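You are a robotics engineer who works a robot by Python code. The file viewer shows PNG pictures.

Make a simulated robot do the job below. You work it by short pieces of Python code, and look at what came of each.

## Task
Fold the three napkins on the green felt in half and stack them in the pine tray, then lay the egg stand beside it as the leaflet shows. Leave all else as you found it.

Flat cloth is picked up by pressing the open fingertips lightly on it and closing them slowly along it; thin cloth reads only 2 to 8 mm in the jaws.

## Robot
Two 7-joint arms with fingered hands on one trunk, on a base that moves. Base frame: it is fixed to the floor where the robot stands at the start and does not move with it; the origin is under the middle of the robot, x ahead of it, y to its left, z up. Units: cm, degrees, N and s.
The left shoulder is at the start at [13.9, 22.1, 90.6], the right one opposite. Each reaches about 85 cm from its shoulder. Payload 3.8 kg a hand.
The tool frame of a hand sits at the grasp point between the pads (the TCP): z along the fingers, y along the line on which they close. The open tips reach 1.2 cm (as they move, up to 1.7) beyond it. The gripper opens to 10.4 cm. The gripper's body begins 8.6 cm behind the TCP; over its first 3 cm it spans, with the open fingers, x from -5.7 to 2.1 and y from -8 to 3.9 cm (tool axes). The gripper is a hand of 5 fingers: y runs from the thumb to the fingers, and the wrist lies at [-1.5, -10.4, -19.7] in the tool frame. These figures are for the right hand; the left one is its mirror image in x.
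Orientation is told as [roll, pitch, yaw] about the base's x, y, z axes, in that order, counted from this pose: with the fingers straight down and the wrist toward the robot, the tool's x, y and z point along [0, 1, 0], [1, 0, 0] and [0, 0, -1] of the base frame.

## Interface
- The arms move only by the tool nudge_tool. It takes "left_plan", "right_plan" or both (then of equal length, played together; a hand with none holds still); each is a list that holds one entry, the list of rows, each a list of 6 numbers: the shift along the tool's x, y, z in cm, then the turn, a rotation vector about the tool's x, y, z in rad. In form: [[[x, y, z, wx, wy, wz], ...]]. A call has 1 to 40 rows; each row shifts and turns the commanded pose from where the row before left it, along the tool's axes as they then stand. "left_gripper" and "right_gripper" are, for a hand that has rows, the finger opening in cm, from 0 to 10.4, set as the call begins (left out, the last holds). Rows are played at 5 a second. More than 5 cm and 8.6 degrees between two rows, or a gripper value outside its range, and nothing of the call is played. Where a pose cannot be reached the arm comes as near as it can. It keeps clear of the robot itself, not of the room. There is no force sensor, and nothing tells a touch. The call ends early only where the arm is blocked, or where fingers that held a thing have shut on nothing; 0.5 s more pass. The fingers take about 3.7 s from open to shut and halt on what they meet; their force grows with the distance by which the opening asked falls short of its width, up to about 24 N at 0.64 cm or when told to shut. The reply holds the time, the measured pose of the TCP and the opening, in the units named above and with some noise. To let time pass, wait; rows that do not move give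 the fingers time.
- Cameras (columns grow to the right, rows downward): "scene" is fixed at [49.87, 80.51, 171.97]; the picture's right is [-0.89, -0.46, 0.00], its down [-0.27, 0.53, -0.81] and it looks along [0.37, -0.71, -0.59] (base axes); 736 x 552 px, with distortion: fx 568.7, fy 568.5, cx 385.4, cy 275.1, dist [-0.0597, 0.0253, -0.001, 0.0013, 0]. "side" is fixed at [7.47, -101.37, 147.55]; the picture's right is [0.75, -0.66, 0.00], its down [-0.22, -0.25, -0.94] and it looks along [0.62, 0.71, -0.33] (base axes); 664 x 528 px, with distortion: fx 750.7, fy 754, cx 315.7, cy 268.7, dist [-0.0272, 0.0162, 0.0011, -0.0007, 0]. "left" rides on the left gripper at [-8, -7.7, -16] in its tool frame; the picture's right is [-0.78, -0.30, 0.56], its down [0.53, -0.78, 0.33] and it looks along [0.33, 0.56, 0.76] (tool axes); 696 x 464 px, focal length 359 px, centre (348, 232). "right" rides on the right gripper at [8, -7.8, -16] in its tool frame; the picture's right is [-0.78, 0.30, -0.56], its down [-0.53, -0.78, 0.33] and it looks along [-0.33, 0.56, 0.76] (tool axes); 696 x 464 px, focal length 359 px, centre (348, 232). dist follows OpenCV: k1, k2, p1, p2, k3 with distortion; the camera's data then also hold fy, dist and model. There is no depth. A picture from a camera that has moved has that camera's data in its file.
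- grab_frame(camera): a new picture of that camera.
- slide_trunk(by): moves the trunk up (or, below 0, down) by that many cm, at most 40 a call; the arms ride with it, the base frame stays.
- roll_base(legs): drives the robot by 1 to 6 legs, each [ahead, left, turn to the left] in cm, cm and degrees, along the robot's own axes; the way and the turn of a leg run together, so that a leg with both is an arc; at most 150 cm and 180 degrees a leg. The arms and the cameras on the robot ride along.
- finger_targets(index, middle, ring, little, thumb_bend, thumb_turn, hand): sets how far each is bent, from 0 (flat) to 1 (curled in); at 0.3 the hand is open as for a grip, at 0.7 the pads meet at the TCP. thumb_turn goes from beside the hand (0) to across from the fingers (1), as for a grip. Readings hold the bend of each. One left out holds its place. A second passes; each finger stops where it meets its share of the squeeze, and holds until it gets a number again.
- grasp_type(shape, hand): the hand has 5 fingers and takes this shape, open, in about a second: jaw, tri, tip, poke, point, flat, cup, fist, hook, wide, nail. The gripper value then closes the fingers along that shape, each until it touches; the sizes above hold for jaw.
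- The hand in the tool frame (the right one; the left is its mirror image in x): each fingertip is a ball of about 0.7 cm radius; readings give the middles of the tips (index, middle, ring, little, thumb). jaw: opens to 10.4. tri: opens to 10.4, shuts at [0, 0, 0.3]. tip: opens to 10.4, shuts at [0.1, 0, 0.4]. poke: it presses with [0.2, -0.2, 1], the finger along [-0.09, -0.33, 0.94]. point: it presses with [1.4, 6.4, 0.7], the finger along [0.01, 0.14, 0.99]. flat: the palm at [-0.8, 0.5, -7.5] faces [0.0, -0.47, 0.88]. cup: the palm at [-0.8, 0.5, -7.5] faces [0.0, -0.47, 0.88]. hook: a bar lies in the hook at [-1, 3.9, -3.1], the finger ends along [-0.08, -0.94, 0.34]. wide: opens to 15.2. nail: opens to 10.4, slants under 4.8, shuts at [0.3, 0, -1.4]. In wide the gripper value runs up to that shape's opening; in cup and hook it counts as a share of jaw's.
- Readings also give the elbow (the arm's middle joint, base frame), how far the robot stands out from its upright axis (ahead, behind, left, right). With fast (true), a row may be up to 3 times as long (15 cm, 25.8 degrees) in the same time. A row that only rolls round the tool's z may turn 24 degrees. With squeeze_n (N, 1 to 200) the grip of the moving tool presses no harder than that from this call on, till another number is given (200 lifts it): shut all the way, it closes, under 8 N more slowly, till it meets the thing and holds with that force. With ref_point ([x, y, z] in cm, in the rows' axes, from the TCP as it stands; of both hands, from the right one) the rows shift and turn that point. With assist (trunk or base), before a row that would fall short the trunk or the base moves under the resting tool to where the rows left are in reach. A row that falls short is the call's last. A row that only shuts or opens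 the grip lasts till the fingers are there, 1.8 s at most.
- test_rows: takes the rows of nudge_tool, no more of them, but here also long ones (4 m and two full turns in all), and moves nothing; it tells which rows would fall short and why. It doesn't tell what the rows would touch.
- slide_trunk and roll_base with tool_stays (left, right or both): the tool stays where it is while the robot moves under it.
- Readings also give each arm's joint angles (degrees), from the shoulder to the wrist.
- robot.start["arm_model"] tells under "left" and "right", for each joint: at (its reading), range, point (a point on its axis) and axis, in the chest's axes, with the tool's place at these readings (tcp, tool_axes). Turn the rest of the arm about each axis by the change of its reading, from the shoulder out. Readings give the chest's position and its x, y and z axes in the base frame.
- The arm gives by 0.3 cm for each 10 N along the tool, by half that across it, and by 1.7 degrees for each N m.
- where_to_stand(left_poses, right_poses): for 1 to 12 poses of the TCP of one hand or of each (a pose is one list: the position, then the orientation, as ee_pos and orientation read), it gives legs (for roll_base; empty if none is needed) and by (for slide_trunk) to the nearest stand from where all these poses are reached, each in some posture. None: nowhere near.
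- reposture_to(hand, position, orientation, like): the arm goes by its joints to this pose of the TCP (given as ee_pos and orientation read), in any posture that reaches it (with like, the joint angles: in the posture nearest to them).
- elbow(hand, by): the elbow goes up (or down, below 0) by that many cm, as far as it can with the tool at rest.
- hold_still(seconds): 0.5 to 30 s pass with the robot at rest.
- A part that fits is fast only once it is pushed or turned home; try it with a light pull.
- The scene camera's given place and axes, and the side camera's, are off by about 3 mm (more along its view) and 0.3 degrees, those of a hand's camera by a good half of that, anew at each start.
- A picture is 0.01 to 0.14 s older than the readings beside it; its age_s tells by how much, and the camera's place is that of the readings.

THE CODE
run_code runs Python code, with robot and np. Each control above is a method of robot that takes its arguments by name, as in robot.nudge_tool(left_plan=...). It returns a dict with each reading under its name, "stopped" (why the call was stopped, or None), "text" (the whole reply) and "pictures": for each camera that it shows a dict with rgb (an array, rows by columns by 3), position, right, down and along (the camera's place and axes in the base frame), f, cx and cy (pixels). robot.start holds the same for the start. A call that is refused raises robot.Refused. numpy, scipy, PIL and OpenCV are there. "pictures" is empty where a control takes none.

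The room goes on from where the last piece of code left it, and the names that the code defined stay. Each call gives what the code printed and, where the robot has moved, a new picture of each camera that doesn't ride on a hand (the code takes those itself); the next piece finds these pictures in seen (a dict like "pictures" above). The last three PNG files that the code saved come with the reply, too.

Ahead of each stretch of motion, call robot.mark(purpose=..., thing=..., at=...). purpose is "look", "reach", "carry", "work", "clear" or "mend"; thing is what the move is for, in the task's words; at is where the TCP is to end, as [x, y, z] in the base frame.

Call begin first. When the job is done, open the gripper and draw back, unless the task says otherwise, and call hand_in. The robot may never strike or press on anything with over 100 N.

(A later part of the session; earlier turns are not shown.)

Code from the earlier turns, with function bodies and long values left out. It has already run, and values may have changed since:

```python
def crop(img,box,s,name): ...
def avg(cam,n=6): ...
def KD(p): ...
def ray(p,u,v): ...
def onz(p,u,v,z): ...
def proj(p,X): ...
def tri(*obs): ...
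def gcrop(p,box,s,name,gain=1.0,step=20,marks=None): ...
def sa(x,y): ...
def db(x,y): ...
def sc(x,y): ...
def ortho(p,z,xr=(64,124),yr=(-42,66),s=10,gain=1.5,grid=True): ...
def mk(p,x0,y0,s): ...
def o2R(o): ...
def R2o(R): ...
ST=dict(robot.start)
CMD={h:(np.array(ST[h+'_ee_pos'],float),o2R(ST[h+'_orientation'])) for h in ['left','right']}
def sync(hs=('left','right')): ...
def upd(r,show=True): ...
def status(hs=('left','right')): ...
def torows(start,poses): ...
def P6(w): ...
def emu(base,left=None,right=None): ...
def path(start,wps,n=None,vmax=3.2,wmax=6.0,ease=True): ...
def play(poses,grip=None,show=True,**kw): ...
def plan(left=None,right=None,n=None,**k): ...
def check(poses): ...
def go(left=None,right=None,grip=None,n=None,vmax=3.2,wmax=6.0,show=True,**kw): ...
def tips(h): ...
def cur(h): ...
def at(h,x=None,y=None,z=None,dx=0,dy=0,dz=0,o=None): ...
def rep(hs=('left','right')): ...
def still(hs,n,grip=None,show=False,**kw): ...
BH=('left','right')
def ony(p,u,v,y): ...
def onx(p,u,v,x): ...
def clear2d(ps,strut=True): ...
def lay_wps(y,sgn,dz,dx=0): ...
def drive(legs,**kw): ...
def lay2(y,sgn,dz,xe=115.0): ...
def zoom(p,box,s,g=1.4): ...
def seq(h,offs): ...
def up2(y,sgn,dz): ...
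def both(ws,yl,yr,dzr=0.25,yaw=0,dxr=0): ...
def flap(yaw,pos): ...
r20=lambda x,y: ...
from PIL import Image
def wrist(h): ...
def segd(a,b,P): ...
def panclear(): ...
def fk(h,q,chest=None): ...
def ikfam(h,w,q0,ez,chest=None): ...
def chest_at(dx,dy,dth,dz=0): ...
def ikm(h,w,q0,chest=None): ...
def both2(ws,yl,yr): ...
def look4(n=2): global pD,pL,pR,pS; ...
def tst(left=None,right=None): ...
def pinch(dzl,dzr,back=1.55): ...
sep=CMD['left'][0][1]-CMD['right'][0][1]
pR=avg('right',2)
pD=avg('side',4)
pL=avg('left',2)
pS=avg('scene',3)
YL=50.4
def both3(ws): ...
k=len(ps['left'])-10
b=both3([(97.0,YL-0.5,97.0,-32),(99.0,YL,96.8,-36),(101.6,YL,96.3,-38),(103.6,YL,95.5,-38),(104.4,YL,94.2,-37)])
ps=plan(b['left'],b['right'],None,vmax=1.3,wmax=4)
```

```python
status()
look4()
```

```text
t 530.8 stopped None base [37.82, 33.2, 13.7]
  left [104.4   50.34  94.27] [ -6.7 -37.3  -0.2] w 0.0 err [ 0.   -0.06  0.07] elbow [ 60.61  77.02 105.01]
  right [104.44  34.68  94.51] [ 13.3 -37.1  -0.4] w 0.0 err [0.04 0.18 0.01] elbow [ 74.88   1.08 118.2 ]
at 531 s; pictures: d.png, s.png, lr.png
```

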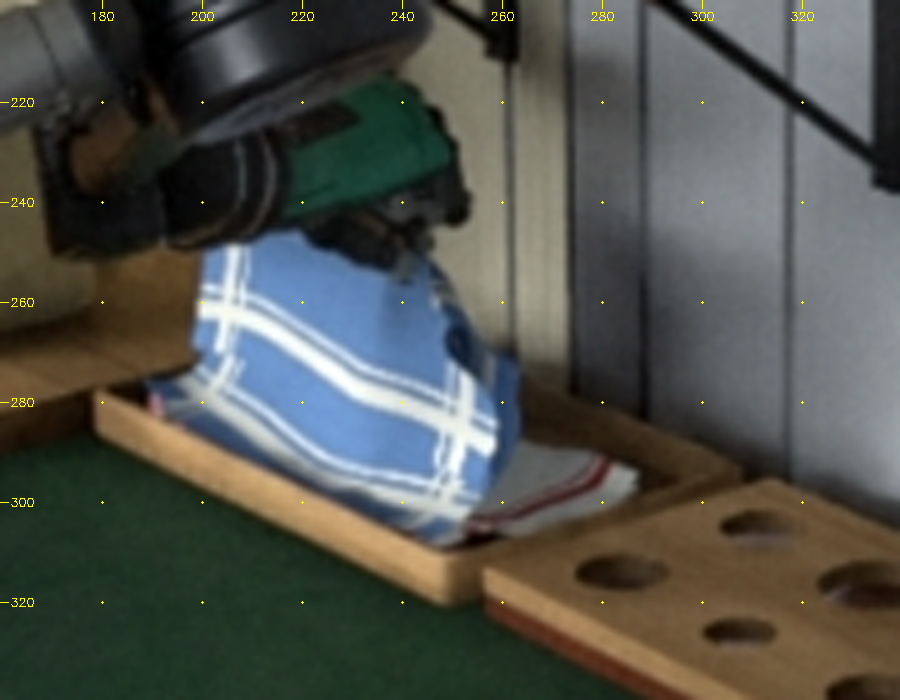

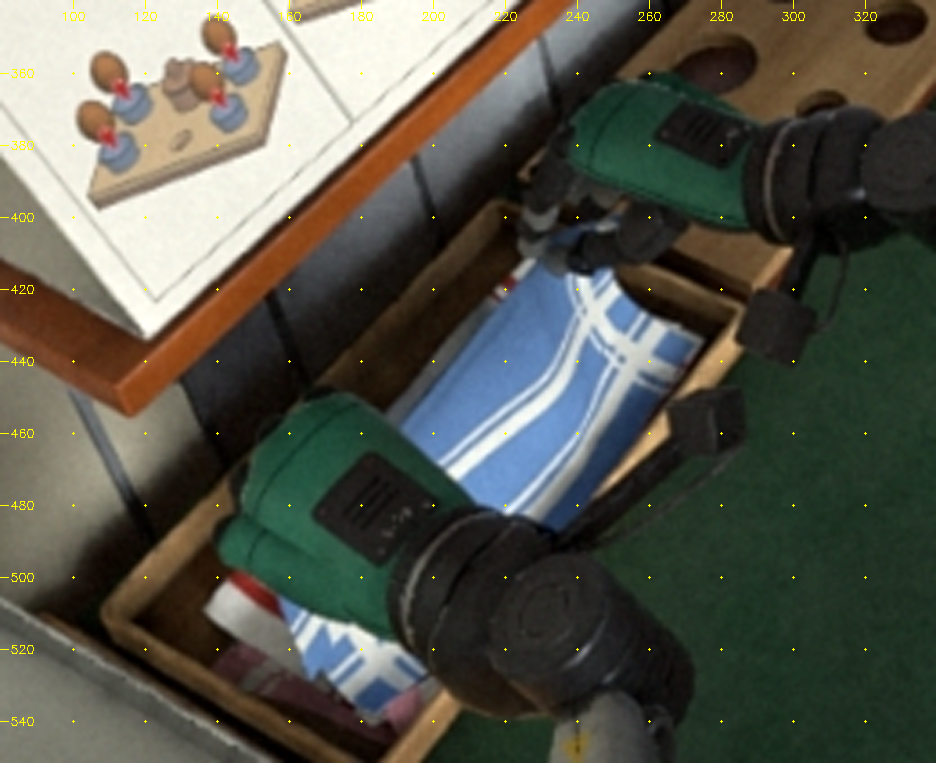

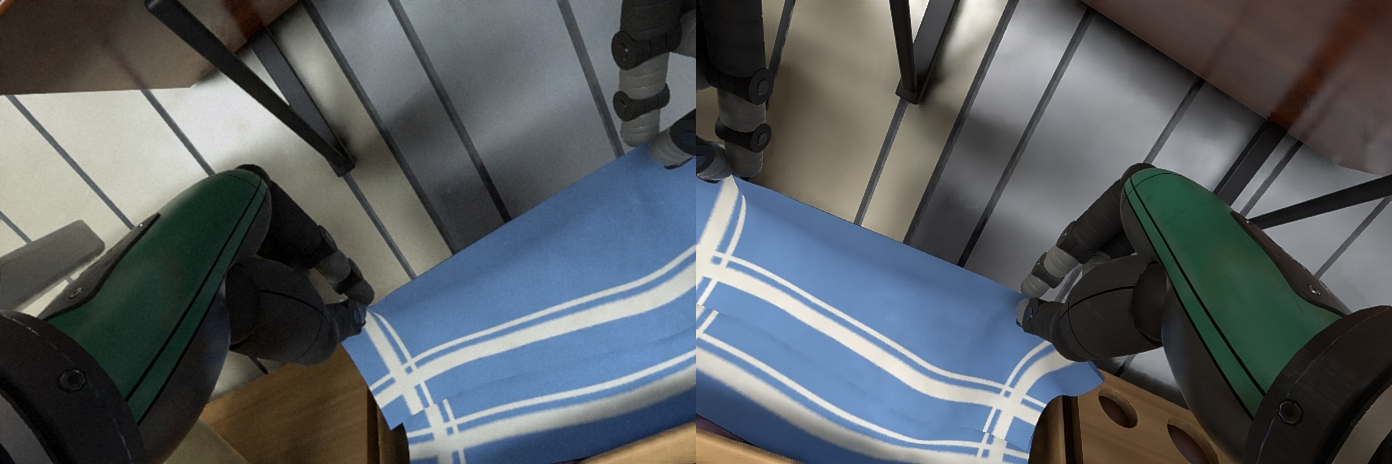

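```python
robot.mark(purpose='carry',thing='blue napkin',at=[111,42.5,84])
print(clear2d([[101.4,50.4,92.5,-7,-36,0]]) if False else '')
both3([(102.6,50.4,93.6,-37),(101.3,50.4,92.4,-36)])
print(tips('left'),tips('right'))
look4()
```

```text
[[104.6   50.09  94.18]
 [100.7   51.93  98.63]
 [100.29  53.56  98.96]
 [100.02  54.82  99.23]
 [104.1   50.9   93.67]] [[105.15  34.88  94.57]
 [100.95  32.61  98.69]
 [100.51  30.75  98.85]
 [100.22  29.53  98.89]
 [103.96  34.55  93.76]]
at 531 s; pictures: d.png, s.png, lr.png
```

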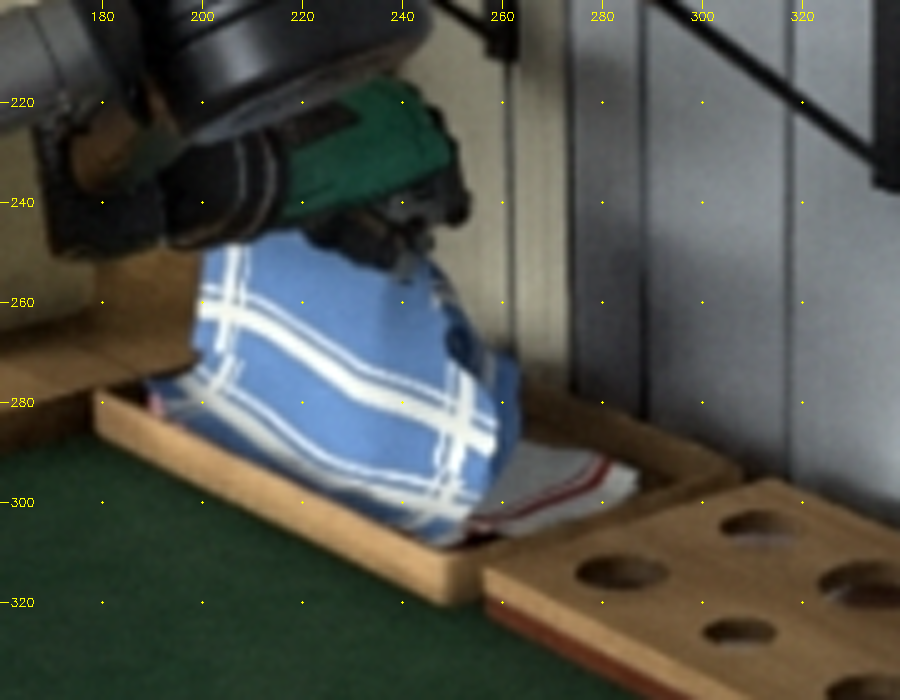

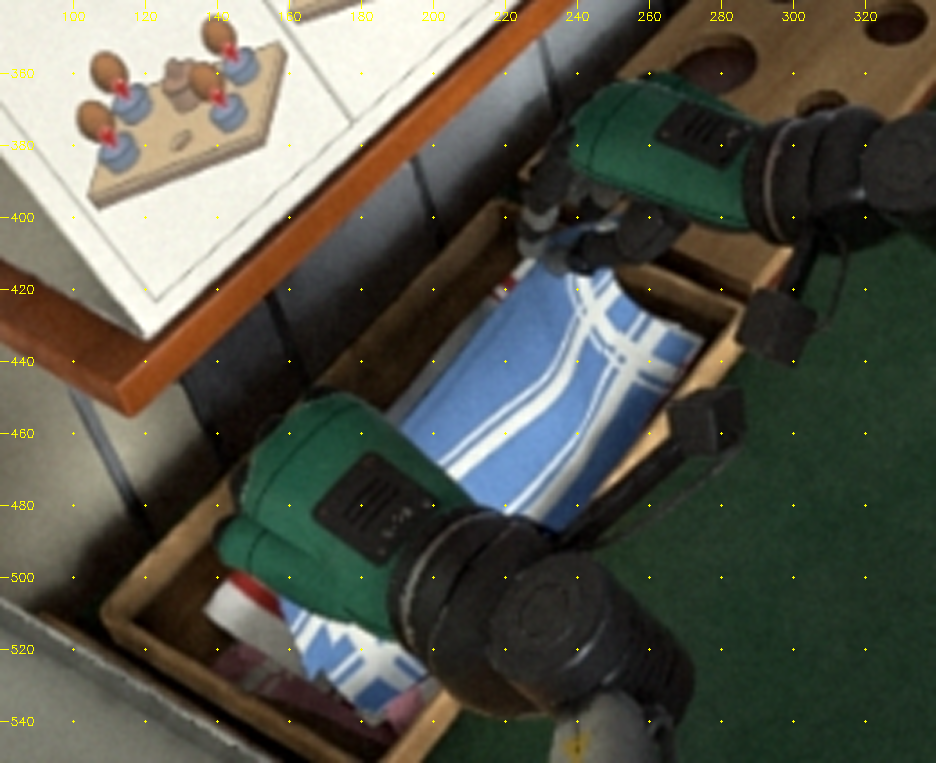

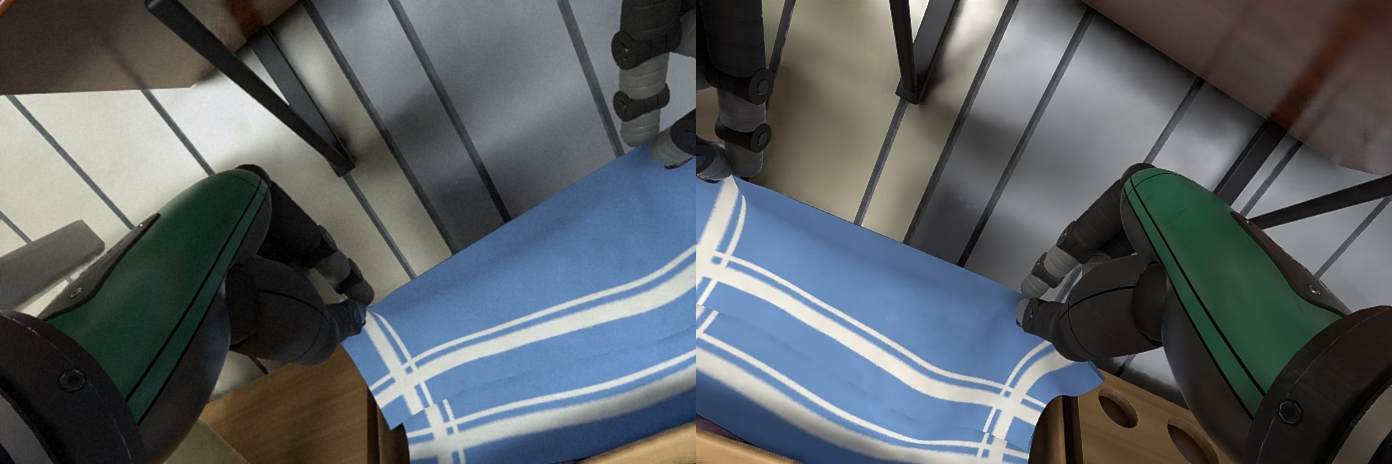

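```python
r_=both3([(102.6,50.4,93.6,-37),(101.3,50.4,92.4,-36)])
print(r_)
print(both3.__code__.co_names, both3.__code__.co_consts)
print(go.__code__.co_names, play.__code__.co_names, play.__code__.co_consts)
print(CMD)
```

```text
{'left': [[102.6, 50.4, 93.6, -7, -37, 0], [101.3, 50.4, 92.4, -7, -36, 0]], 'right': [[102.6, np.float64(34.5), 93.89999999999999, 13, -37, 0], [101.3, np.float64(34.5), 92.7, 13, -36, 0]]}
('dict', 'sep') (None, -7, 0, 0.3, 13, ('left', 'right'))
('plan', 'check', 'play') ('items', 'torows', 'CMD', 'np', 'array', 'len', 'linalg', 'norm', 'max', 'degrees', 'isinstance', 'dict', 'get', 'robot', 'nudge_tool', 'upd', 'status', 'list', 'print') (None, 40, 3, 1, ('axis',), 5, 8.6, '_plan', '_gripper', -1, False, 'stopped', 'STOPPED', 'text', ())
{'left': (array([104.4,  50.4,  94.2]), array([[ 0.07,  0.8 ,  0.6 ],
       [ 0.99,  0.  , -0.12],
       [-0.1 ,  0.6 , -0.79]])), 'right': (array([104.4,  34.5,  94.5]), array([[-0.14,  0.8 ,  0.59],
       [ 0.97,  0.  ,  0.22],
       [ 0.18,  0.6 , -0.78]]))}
at 531 s; pictures: none, as the robot has not moved
```

```python
go(**both3([(102.6,50.4,93.6,-37),(101.3,50.4,92.4,-36)]),vmax=1.0)
print(tips('left'),tips('right'))
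look4()
```

```text
t 532.4 stopped None base [37.82, 33.2, 13.7]
  left [101.26  50.33  92.52] [ -6.8 -36.3  -0.2] w 0.0 err [-0.04 -0.07  0.12] elbow [ 59.1   78.41 104.39]
  right [101.33  34.61  92.73] [ 12.7 -36.2  -0.1] w 0.0 err [0.03 0.11 0.03] elbow [ 74.91   0.7  117.68]
[[101.46  50.07  92.43]
 [ 97.64  51.93  96.95]
 [ 97.23  53.56  97.27]
 [ 96.98  54.82  97.55]
 [100.95  50.89  91.92]] [[102.04  34.81  92.78]
 [ 97.9   32.58  96.98]
 [ 97.47  30.72  97.17]
 [ 97.18  29.5   97.22]
 [100.83  34.48  91.99]]
at 533 s; pictures: scene, side, d.png, s.png, lr.png
```

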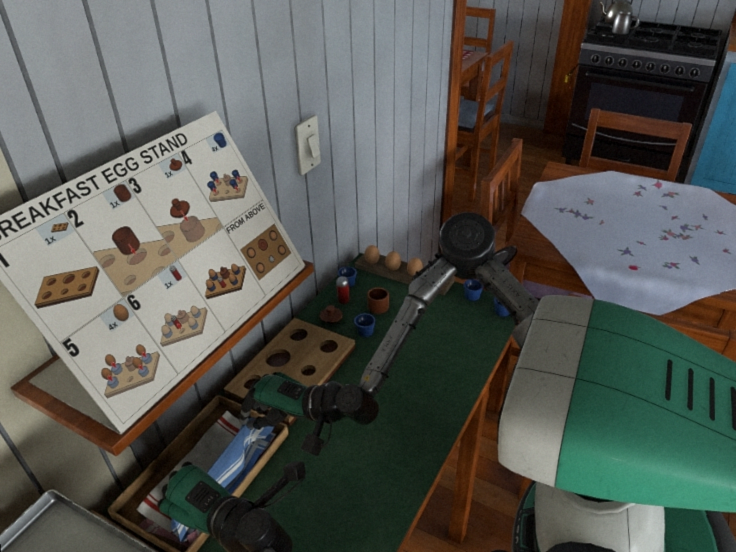

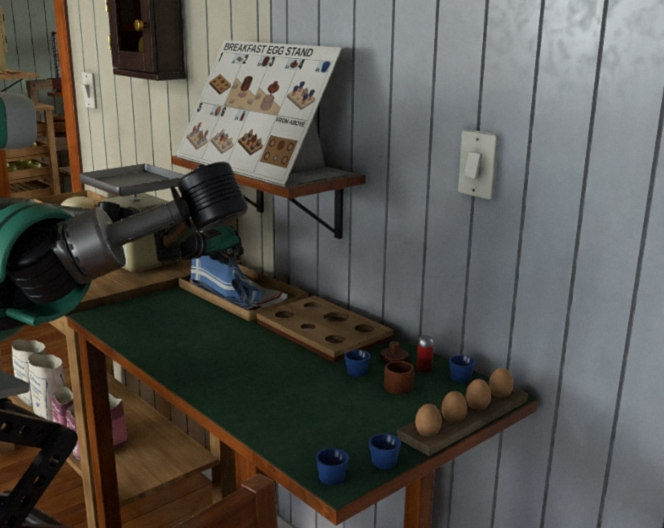

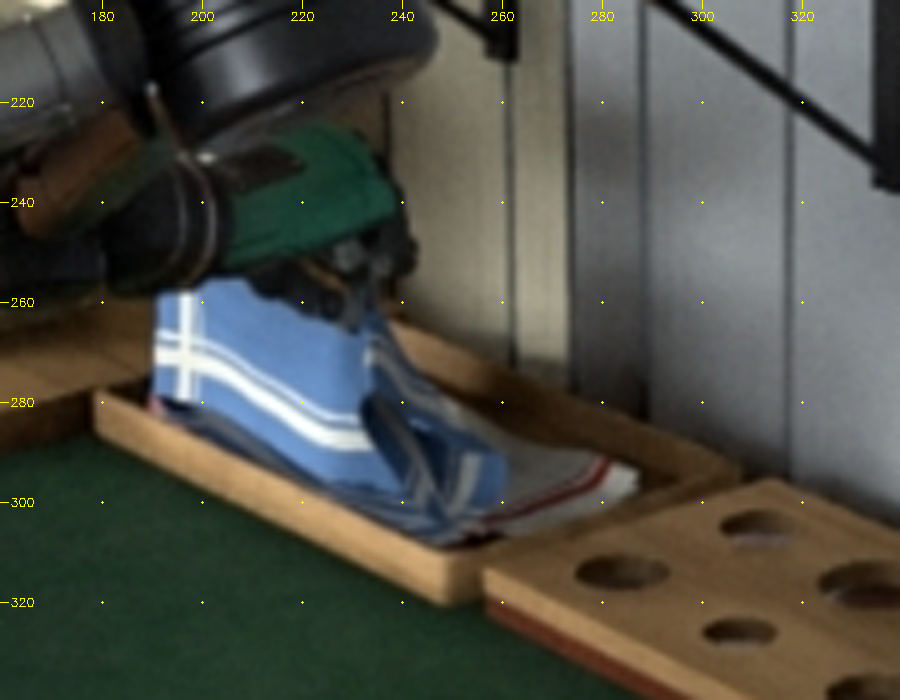

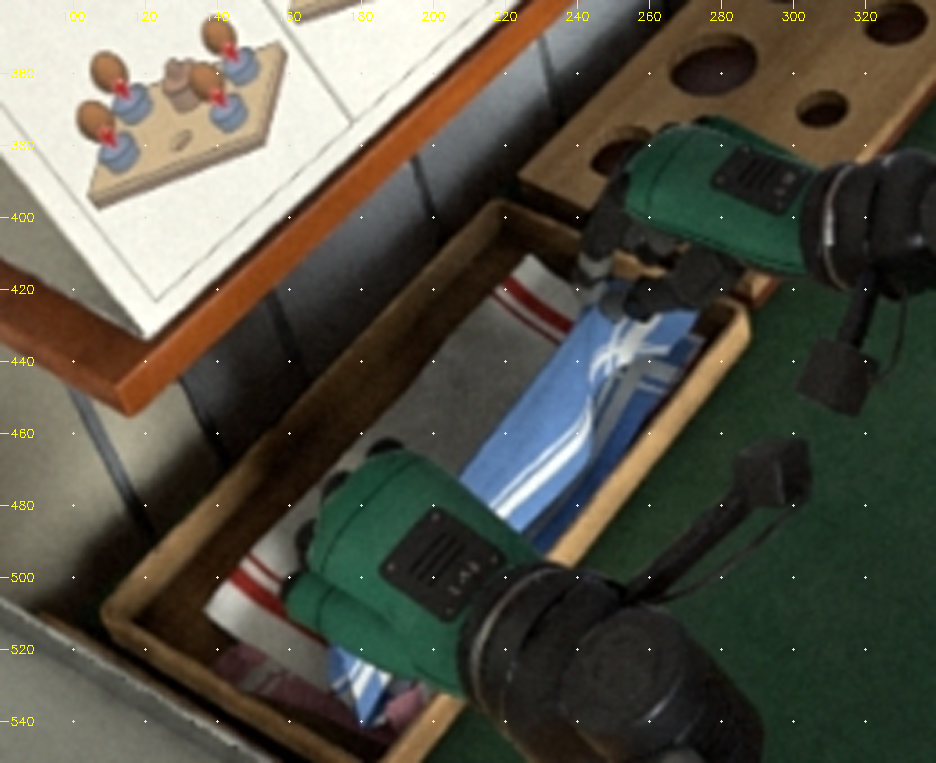

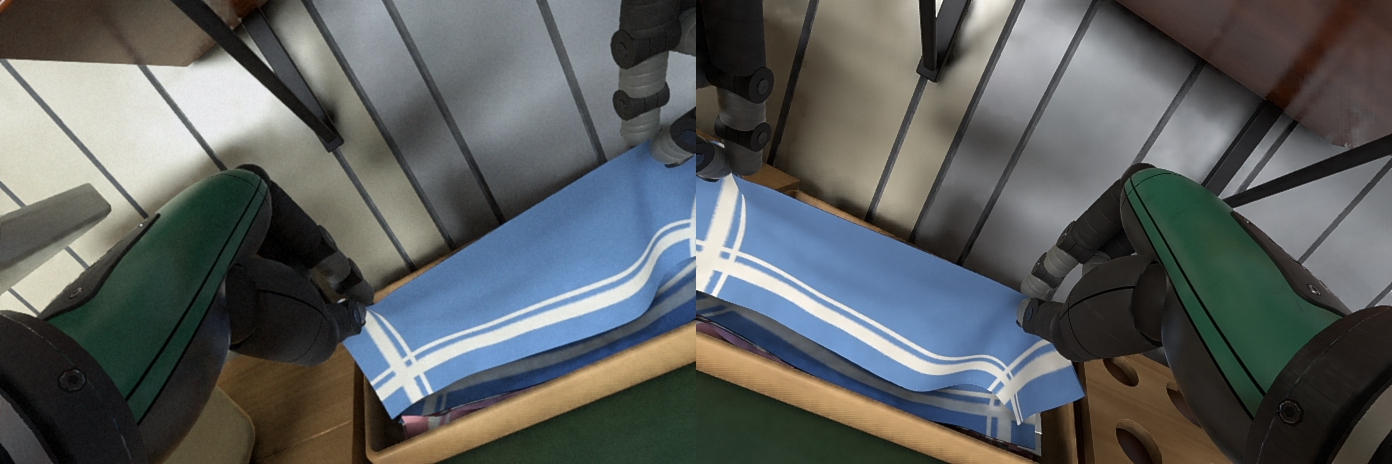

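```python
a=zoom(pL,(340,330,560,464),4,1.3) ; b=zoom(pR,(180,330,400,464),4,1.3)
print(type(a))
import inspect
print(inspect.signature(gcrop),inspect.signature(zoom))
gcrop(pL,(340,300,696,464),3,'a.png',1.4,20)
gcrop(pR,(0,280,400,464),3,'b.png',1.4,20)
gcrop(pD,(180,245,280,315),9,'c.png',1.6,10)
```

```text
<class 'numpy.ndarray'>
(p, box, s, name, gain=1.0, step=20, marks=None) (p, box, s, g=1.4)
at 533 s; pictures: a.png, b.png, c.png
```

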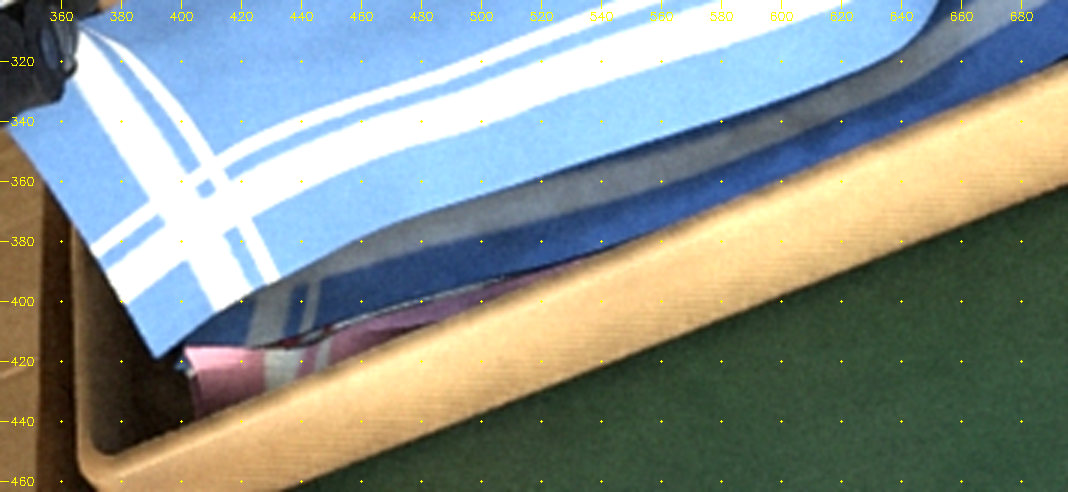

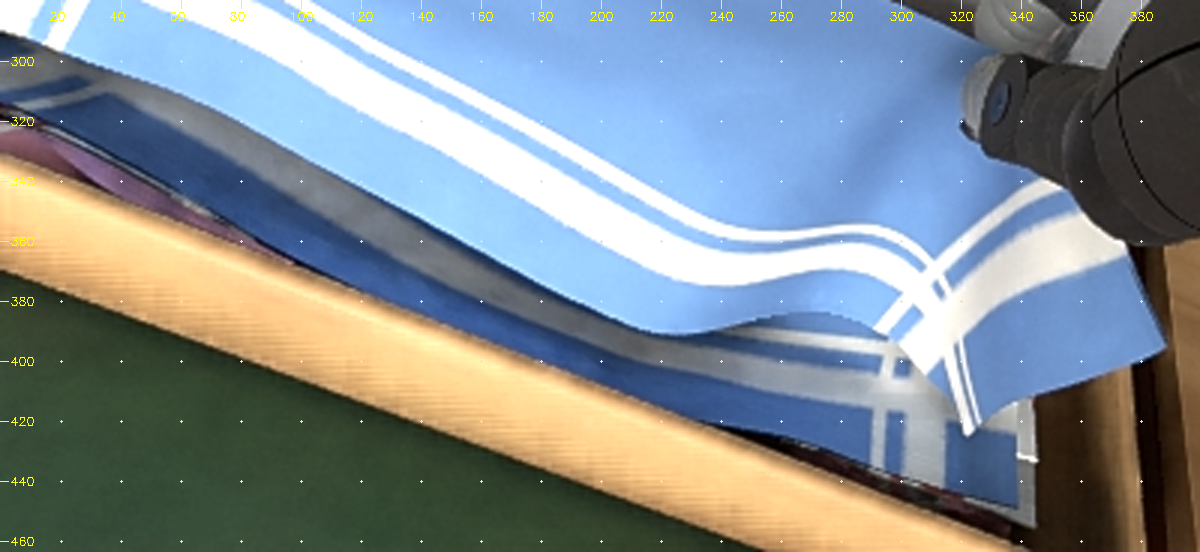

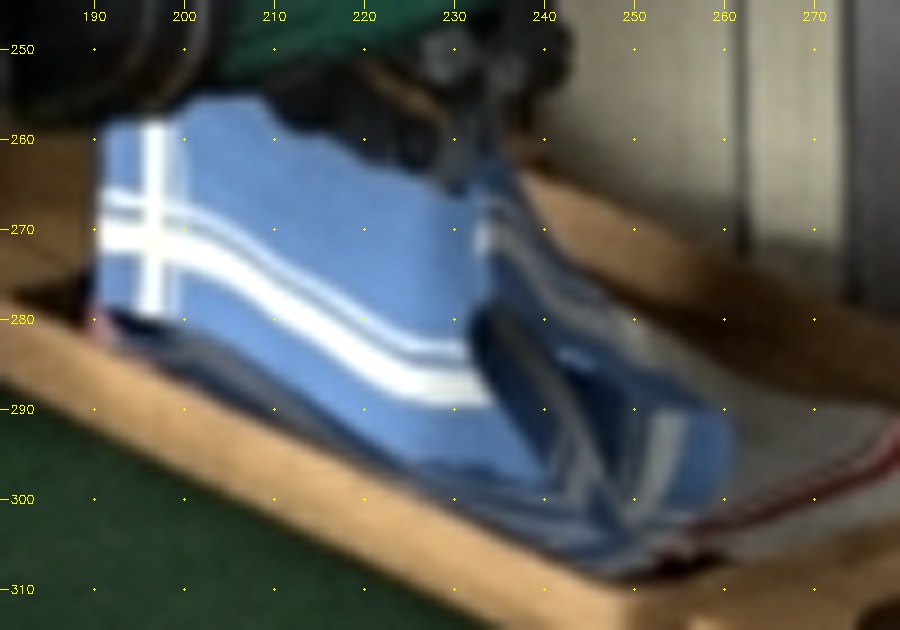

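```python
print('short hem left corner',tri((pL,392,419),(pD,190.3,279)))
print('left stripe on short hem',tri((pL,412,403),(pD,195.5,280)))
print('left thin stripe on short hem',tri((pL,431,393),(pR,20,296)))
print('long hem left thin',tri((pL,441,411),(pR,3,316)), onz(pL,441,411,82.6))
for u,v in [(400,414),(480,397),(540,385)]: print('longhem L',onz(pL,u,v,82.6))
for u,v in [(60,346),(240,421),(295,438),(339,450)]: print('longhem R',onz(pR,u,v,82.4))
# short hem by two cams
def curve_tri(p1,pts1,p2,pts2):
    out=[]
    P2=np.array(pts2,float); t=np.linspace(0,len(P2)-1,300)
    Q=np.c_[np.interp(t,range(len(P2)),P2[:,0]),np.interp(t,range(len(P2)),P2[:,1])]
    for u,v in pts1:
        best=None
        for z in np.arange(81,92,0.05):
            X=onz(p1,u,v,z); q=np.array(proj(p2,X)).ravel()[:2]
            d=np.min(np.linalg.norm(Q-q,axis=1))
            if best is None or d<best[0]: best=(d,X)
        out.append(best); print((u,v),np.round(best[0],1),np.round(best[1],2))
    return out
hemD=[(190.3,279),(198,280),(203,282.5),(210,287),(217,292.5),(223,296),(230,297),(239,298.5)]
_=curve_tri(pR,[(20,296),(60,311),(100,332),(140,354),(180,377),(220,391),(250,387),(275,384)],pD,hemD)
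print('side-edge stripe end',tri((pR,322,424),(pD,232,281)))
print('apex right',tri((pR,388,396),(pD,235,264)),tri((pR,388,396),(pD,242,284)))
gcrop(pS,(215,400,295,480),10,'a.png',1.5,10)
```

```text
short hem left corner (array([102.06,  53.79,  82.41]), [0.29, 0.29])
left stripe on short hem (array([102.54,  52.14,  82.48]), [0.29, 0.29])
left thin stripe on short hem (array([101.86,  50.25,  83.81]), [0.03, 0.03])
long hem left thin (array([100.6 ,  49.98,  83.49]), [0.01, 0.01]) [101.38  50.26  82.6 ]
longhem L [102.38  53.09  82.6 ]
longhem L [101.24  47.68  82.6 ]
longhem L [100.47  44.28  82.6 ]
longhem R [101.06  47.09  82.4 ]
longhem R [100.81  35.98  82.4 ]
longhem R [101.11  32.31  82.4 ]
longhem R [101.47  29.17  82.4 ]
(20, 296) 0.0 [104.23  51.81  81.3 ]
(60, 311) 0.8 [104.61  49.5   81.  ]
(100, 332) 1.3 [104.26  46.59  81.  ]
(140, 354) 1.4 [103.84  43.61  81.  ]
(180, 377) 0.1 [103.25  40.56  81.1 ]
(220, 391) 0.0 [102.75  37.81  81.85]
(250, 387) 0.2 [104.11  36.    81.7 ]
(275, 384) 4.5 [103.93  34.62  83.  ]
side-edge stripe end (array([99.14, 32.39, 87.64]), [0.78, 0.78])
apex right (array([98.8 , 30.69, 91.82]), [1.18, 1.18]) (array([100.52,  29.23,  88.39]), [0.33, 0.33])
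at 533 s; pictures: a.png
```

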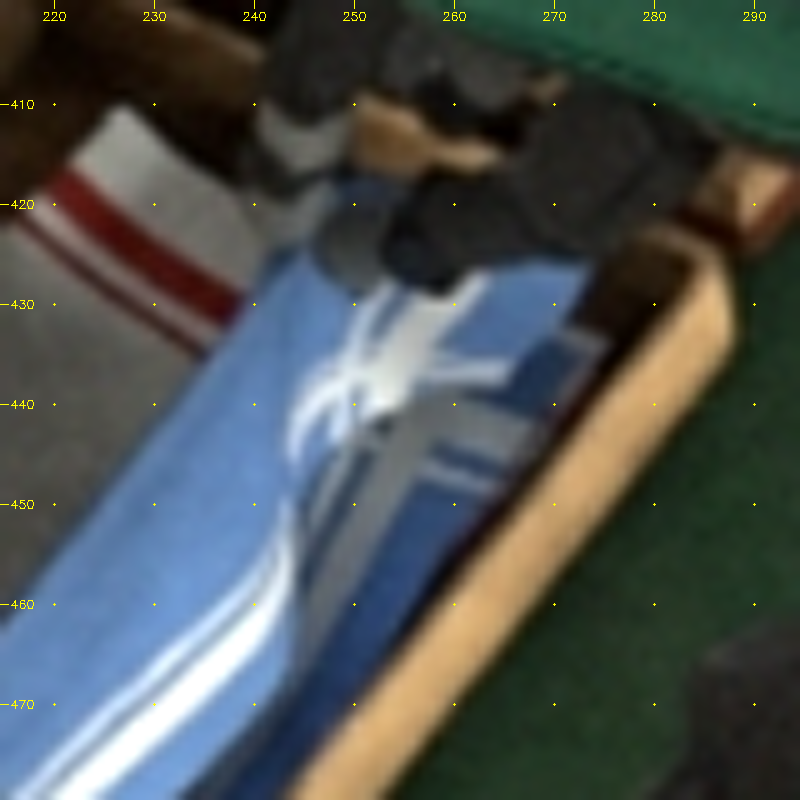

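```python
go(left=[[100.4,50.4,93.4,-7,-36,0]],right=[[100.0,34.55,94.6,13,-36,0]],vmax=0.8)
print(tips('left')[[0,4]],tips('right')[[0,4]])
look4()
```

```text
t 534.9 stopped None base [37.82, 33.2, 13.7]
  left [100.4   50.31  93.41] [ -7.1 -35.9   0. ] w 0.0 err [ 0.   -0.09  0.01] elbow [ 58.69  78.8  104.9 ]
  right [100.07  34.78  94.64] [ 12.7 -36.1   0. ] w 0.0 err [0.07 0.23 0.04] elbow [ 74.21   0.2  118.61]
[[100.6   50.05  93.32]
 [100.09  50.87  92.81]] [[100.72  34.96  94.62]
 [ 99.57  34.64  93.9 ]]
at 538 s; pictures: scene, side, d.png, s.png, lr.png
```

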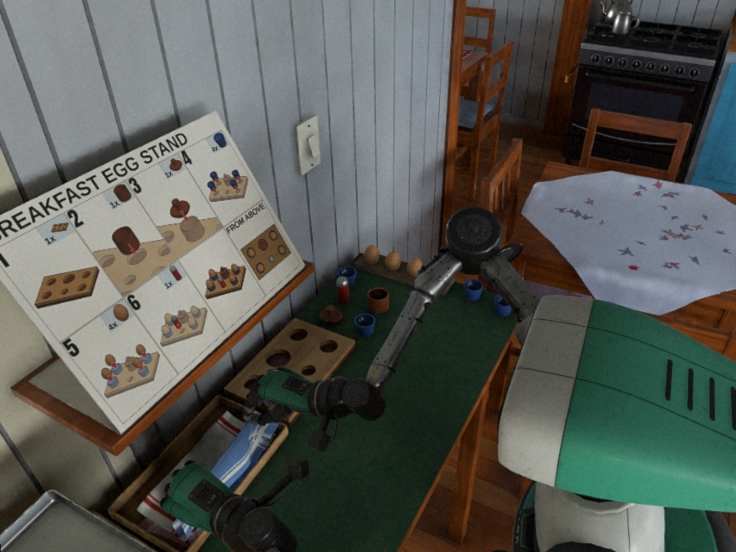

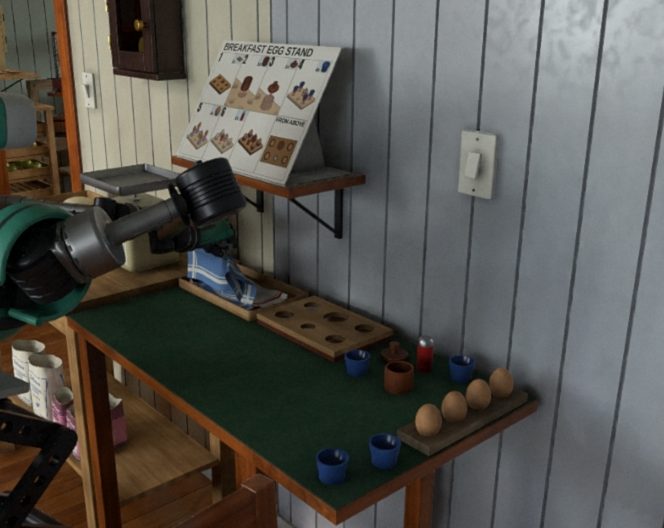

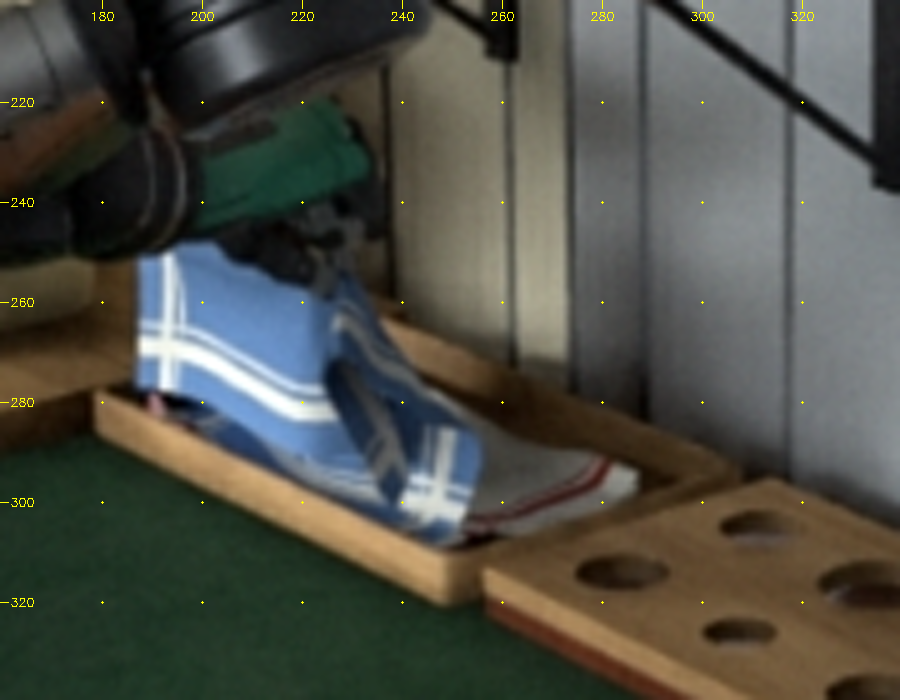

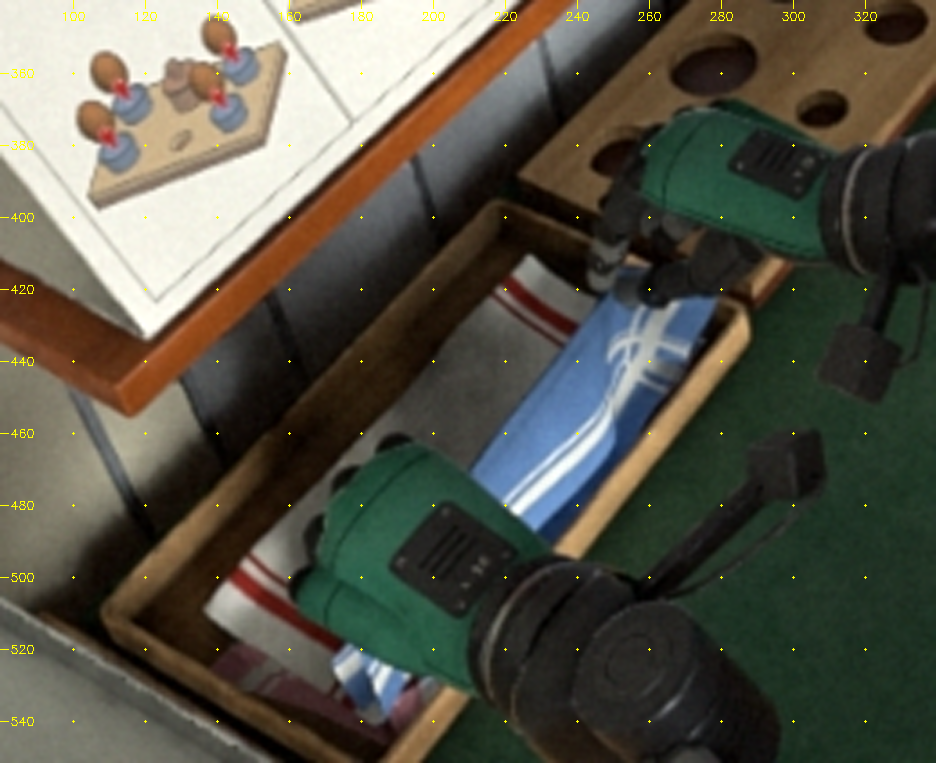

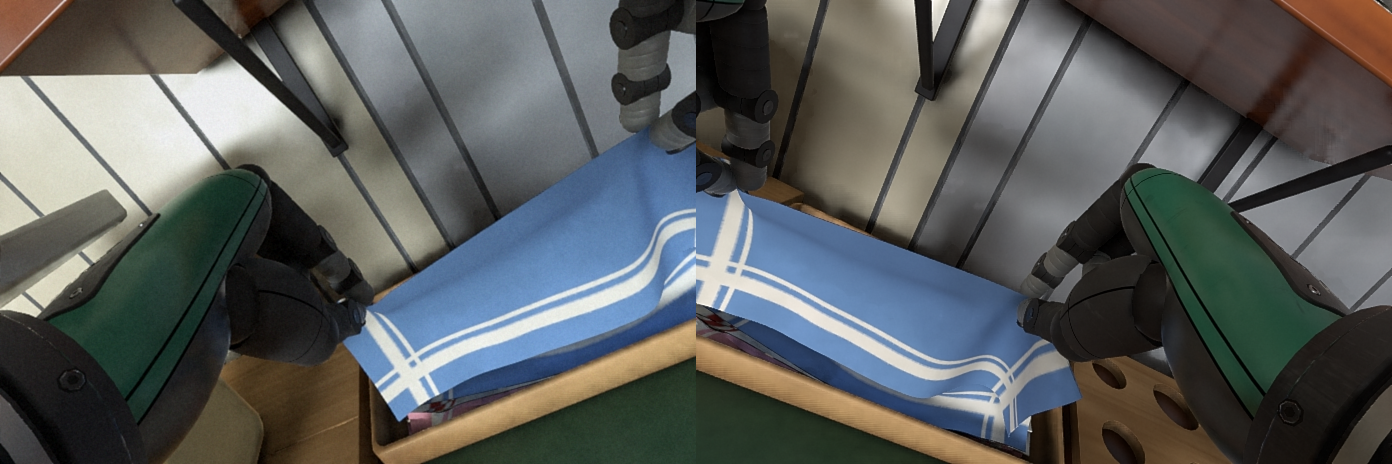

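```python
gcrop(pL,(340,280,696,464),3,'a.png',1.4,20)
gcrop(pR,(0,280,400,464),3,'b.png',1.4,20)
gcrop(pD,(180,245,280,315),9,'c.png',1.6,10)
```

```text
at 538 s; pictures: a.png, b.png, c.png
```

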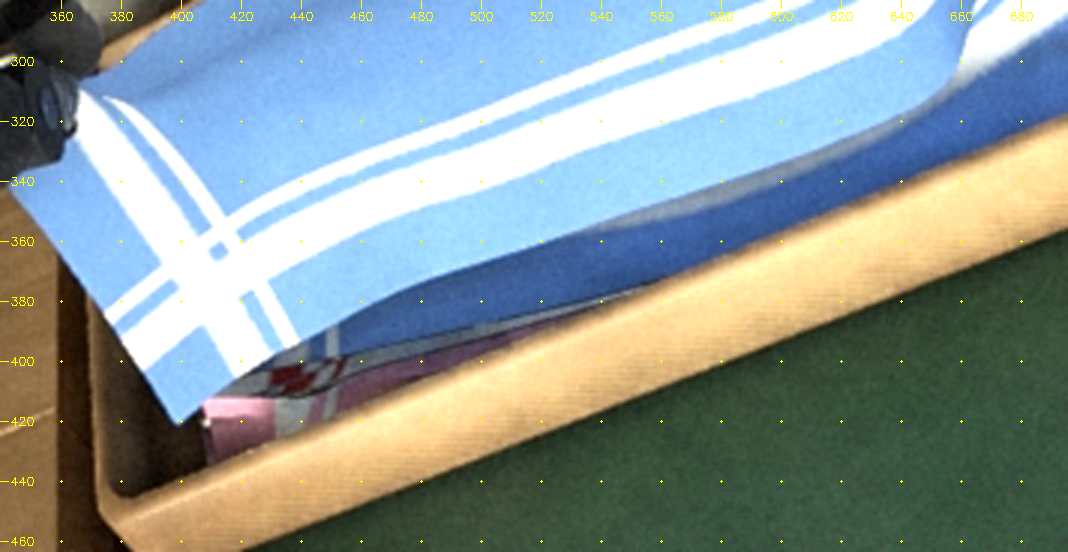

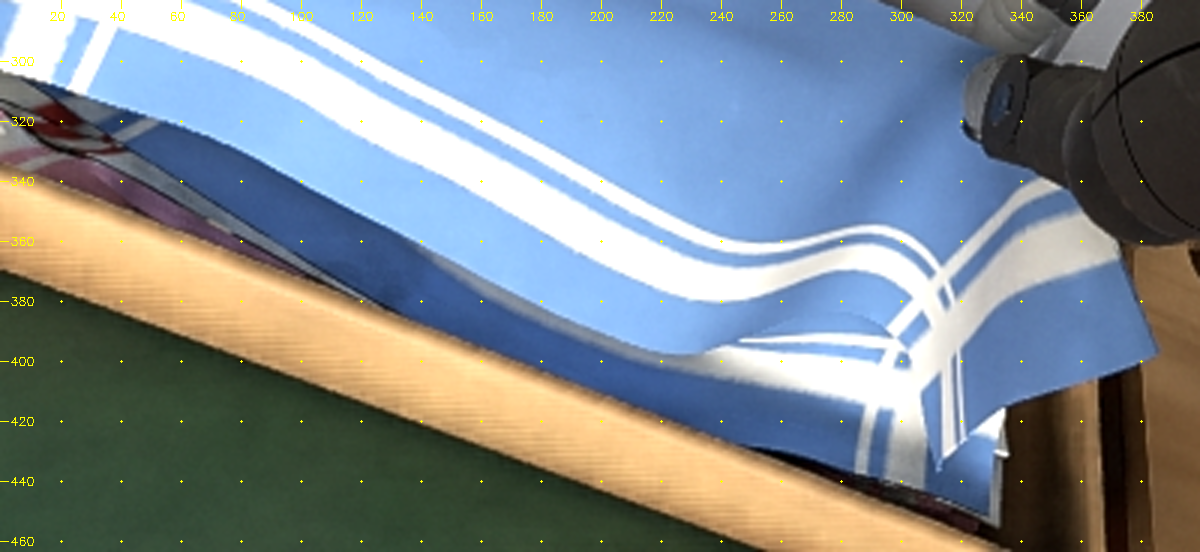

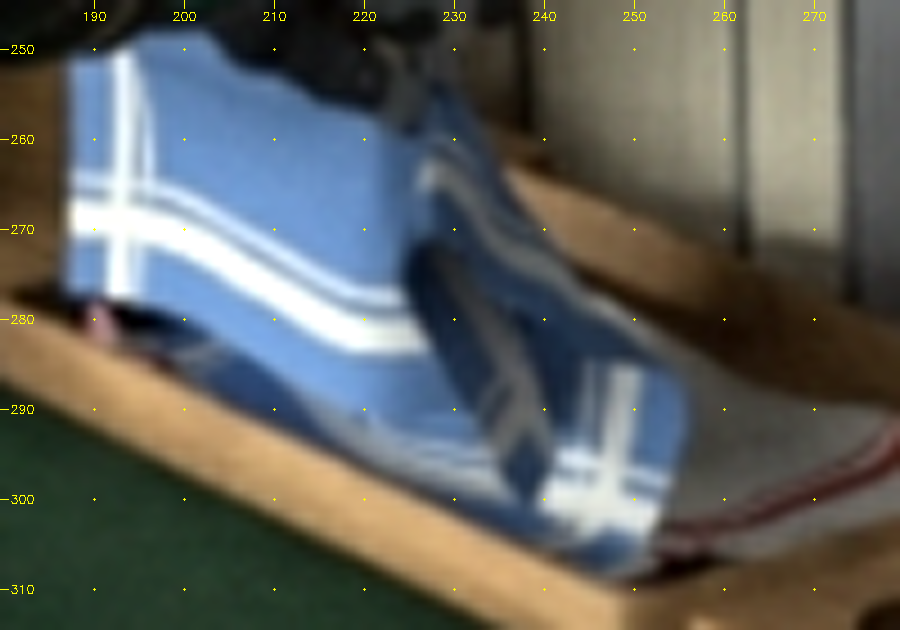

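```python
print(tri((pR,313,437),(pD,238,301)), tri((pL,399,421),(pD,187,277.5)))
go(left=[[101.6,50.4,92.6,-7,-36,0],[102.8,50.4,91.7,-7,-35,0],[104.2,50.4,90.5,-7,-33,0]],
   right=[[101.7,34.55,93.6,13,-36,0],[103.0,34.55,92.4,13,-35,0],[104.4,34.55,90.9,13,-33,0]],vmax=0.8)
print(tips('left')[[0,4]],tips('right')[[0,4]])
look4()
```

```text
(array([100.53,  31.05,  83.64]), [0.27, 0.27]) (array([100.84,  53.3 ,  83.24]), [0.3, 0.3])
t 541.3 stopped None base [37.82, 33.2, 13.7]
  left [104.18  50.37  90.58] [ -7.  -33.4  -0.2] w 0.0 err [-0.02 -0.03  0.08] elbow [ 60.89  76.7  104.5 ]
  right [104.41  34.7   90.95] [ 13.1 -33.1  -0.2] w 0.0 err [0.01 0.15 0.05] elbow [ 75.61   1.6  116.91]
[[104.38  50.11  90.48]
 [103.85  50.93  90.  ]] [[104.96  34.96  91.01]
 [103.87  34.57  90.23]]
at 543 s; pictures: scene, side, d.png, s.png, lr.png
```

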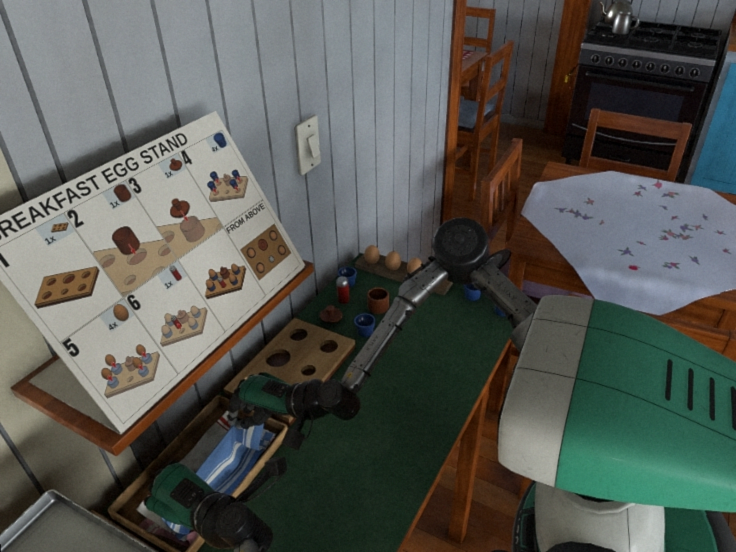

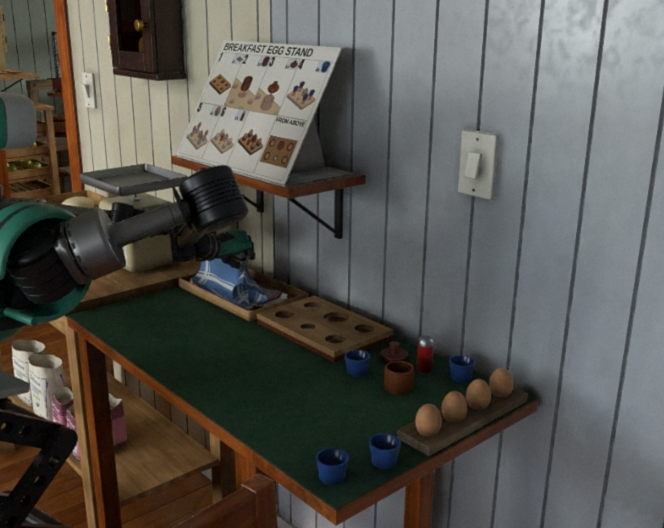

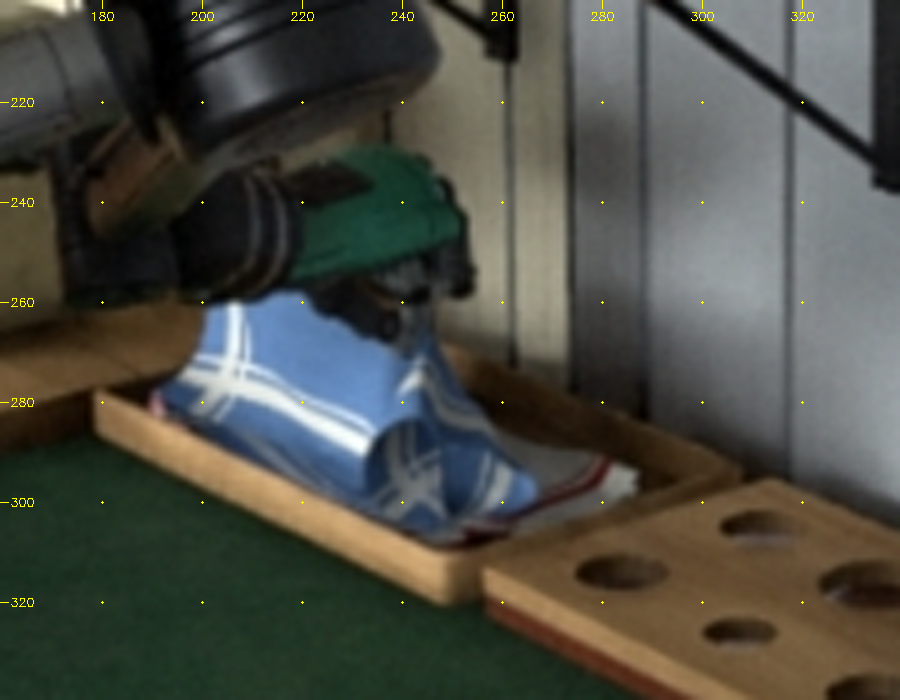

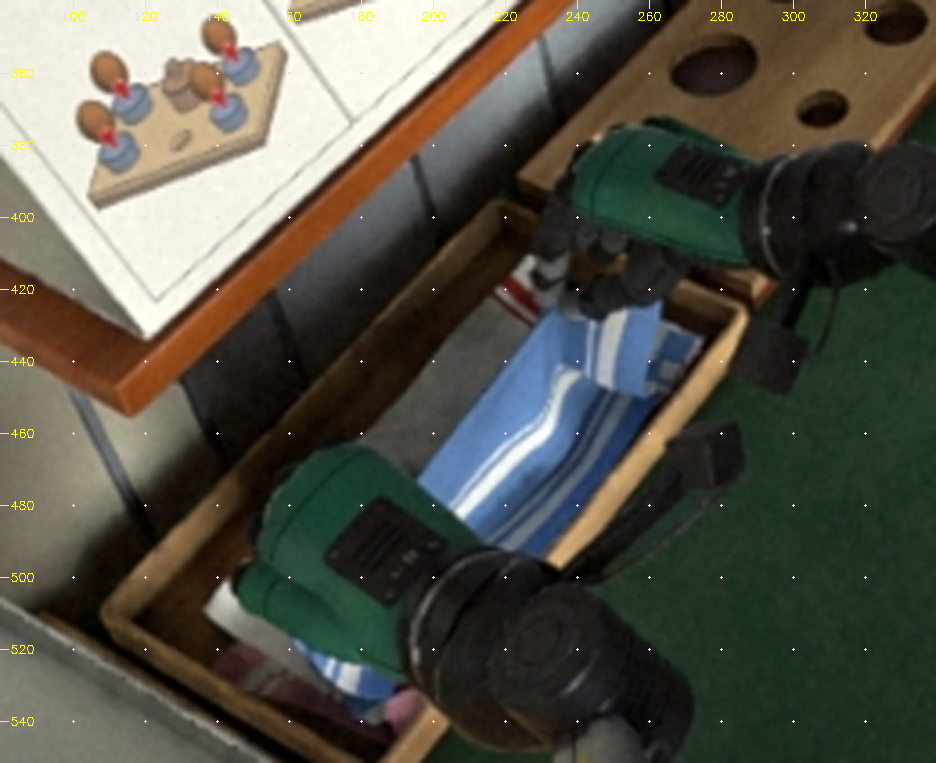

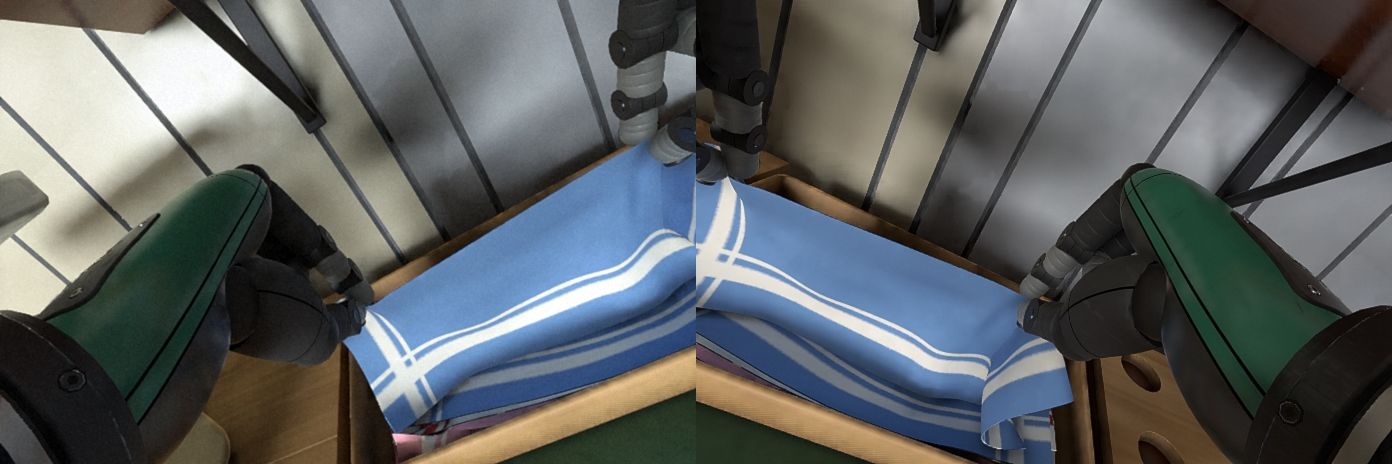

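```python
gcrop(pL,(340,200,696,464),3,'a.png',1.4,20)
gcrop(pR,(0,260,400,464),3,'b.png',1.4,20)
gcrop(pD,(180,245,290,315),9,'c.png',1.6,10)
```

```text
at 543 s; pictures: a.png, b.png, c.png
```

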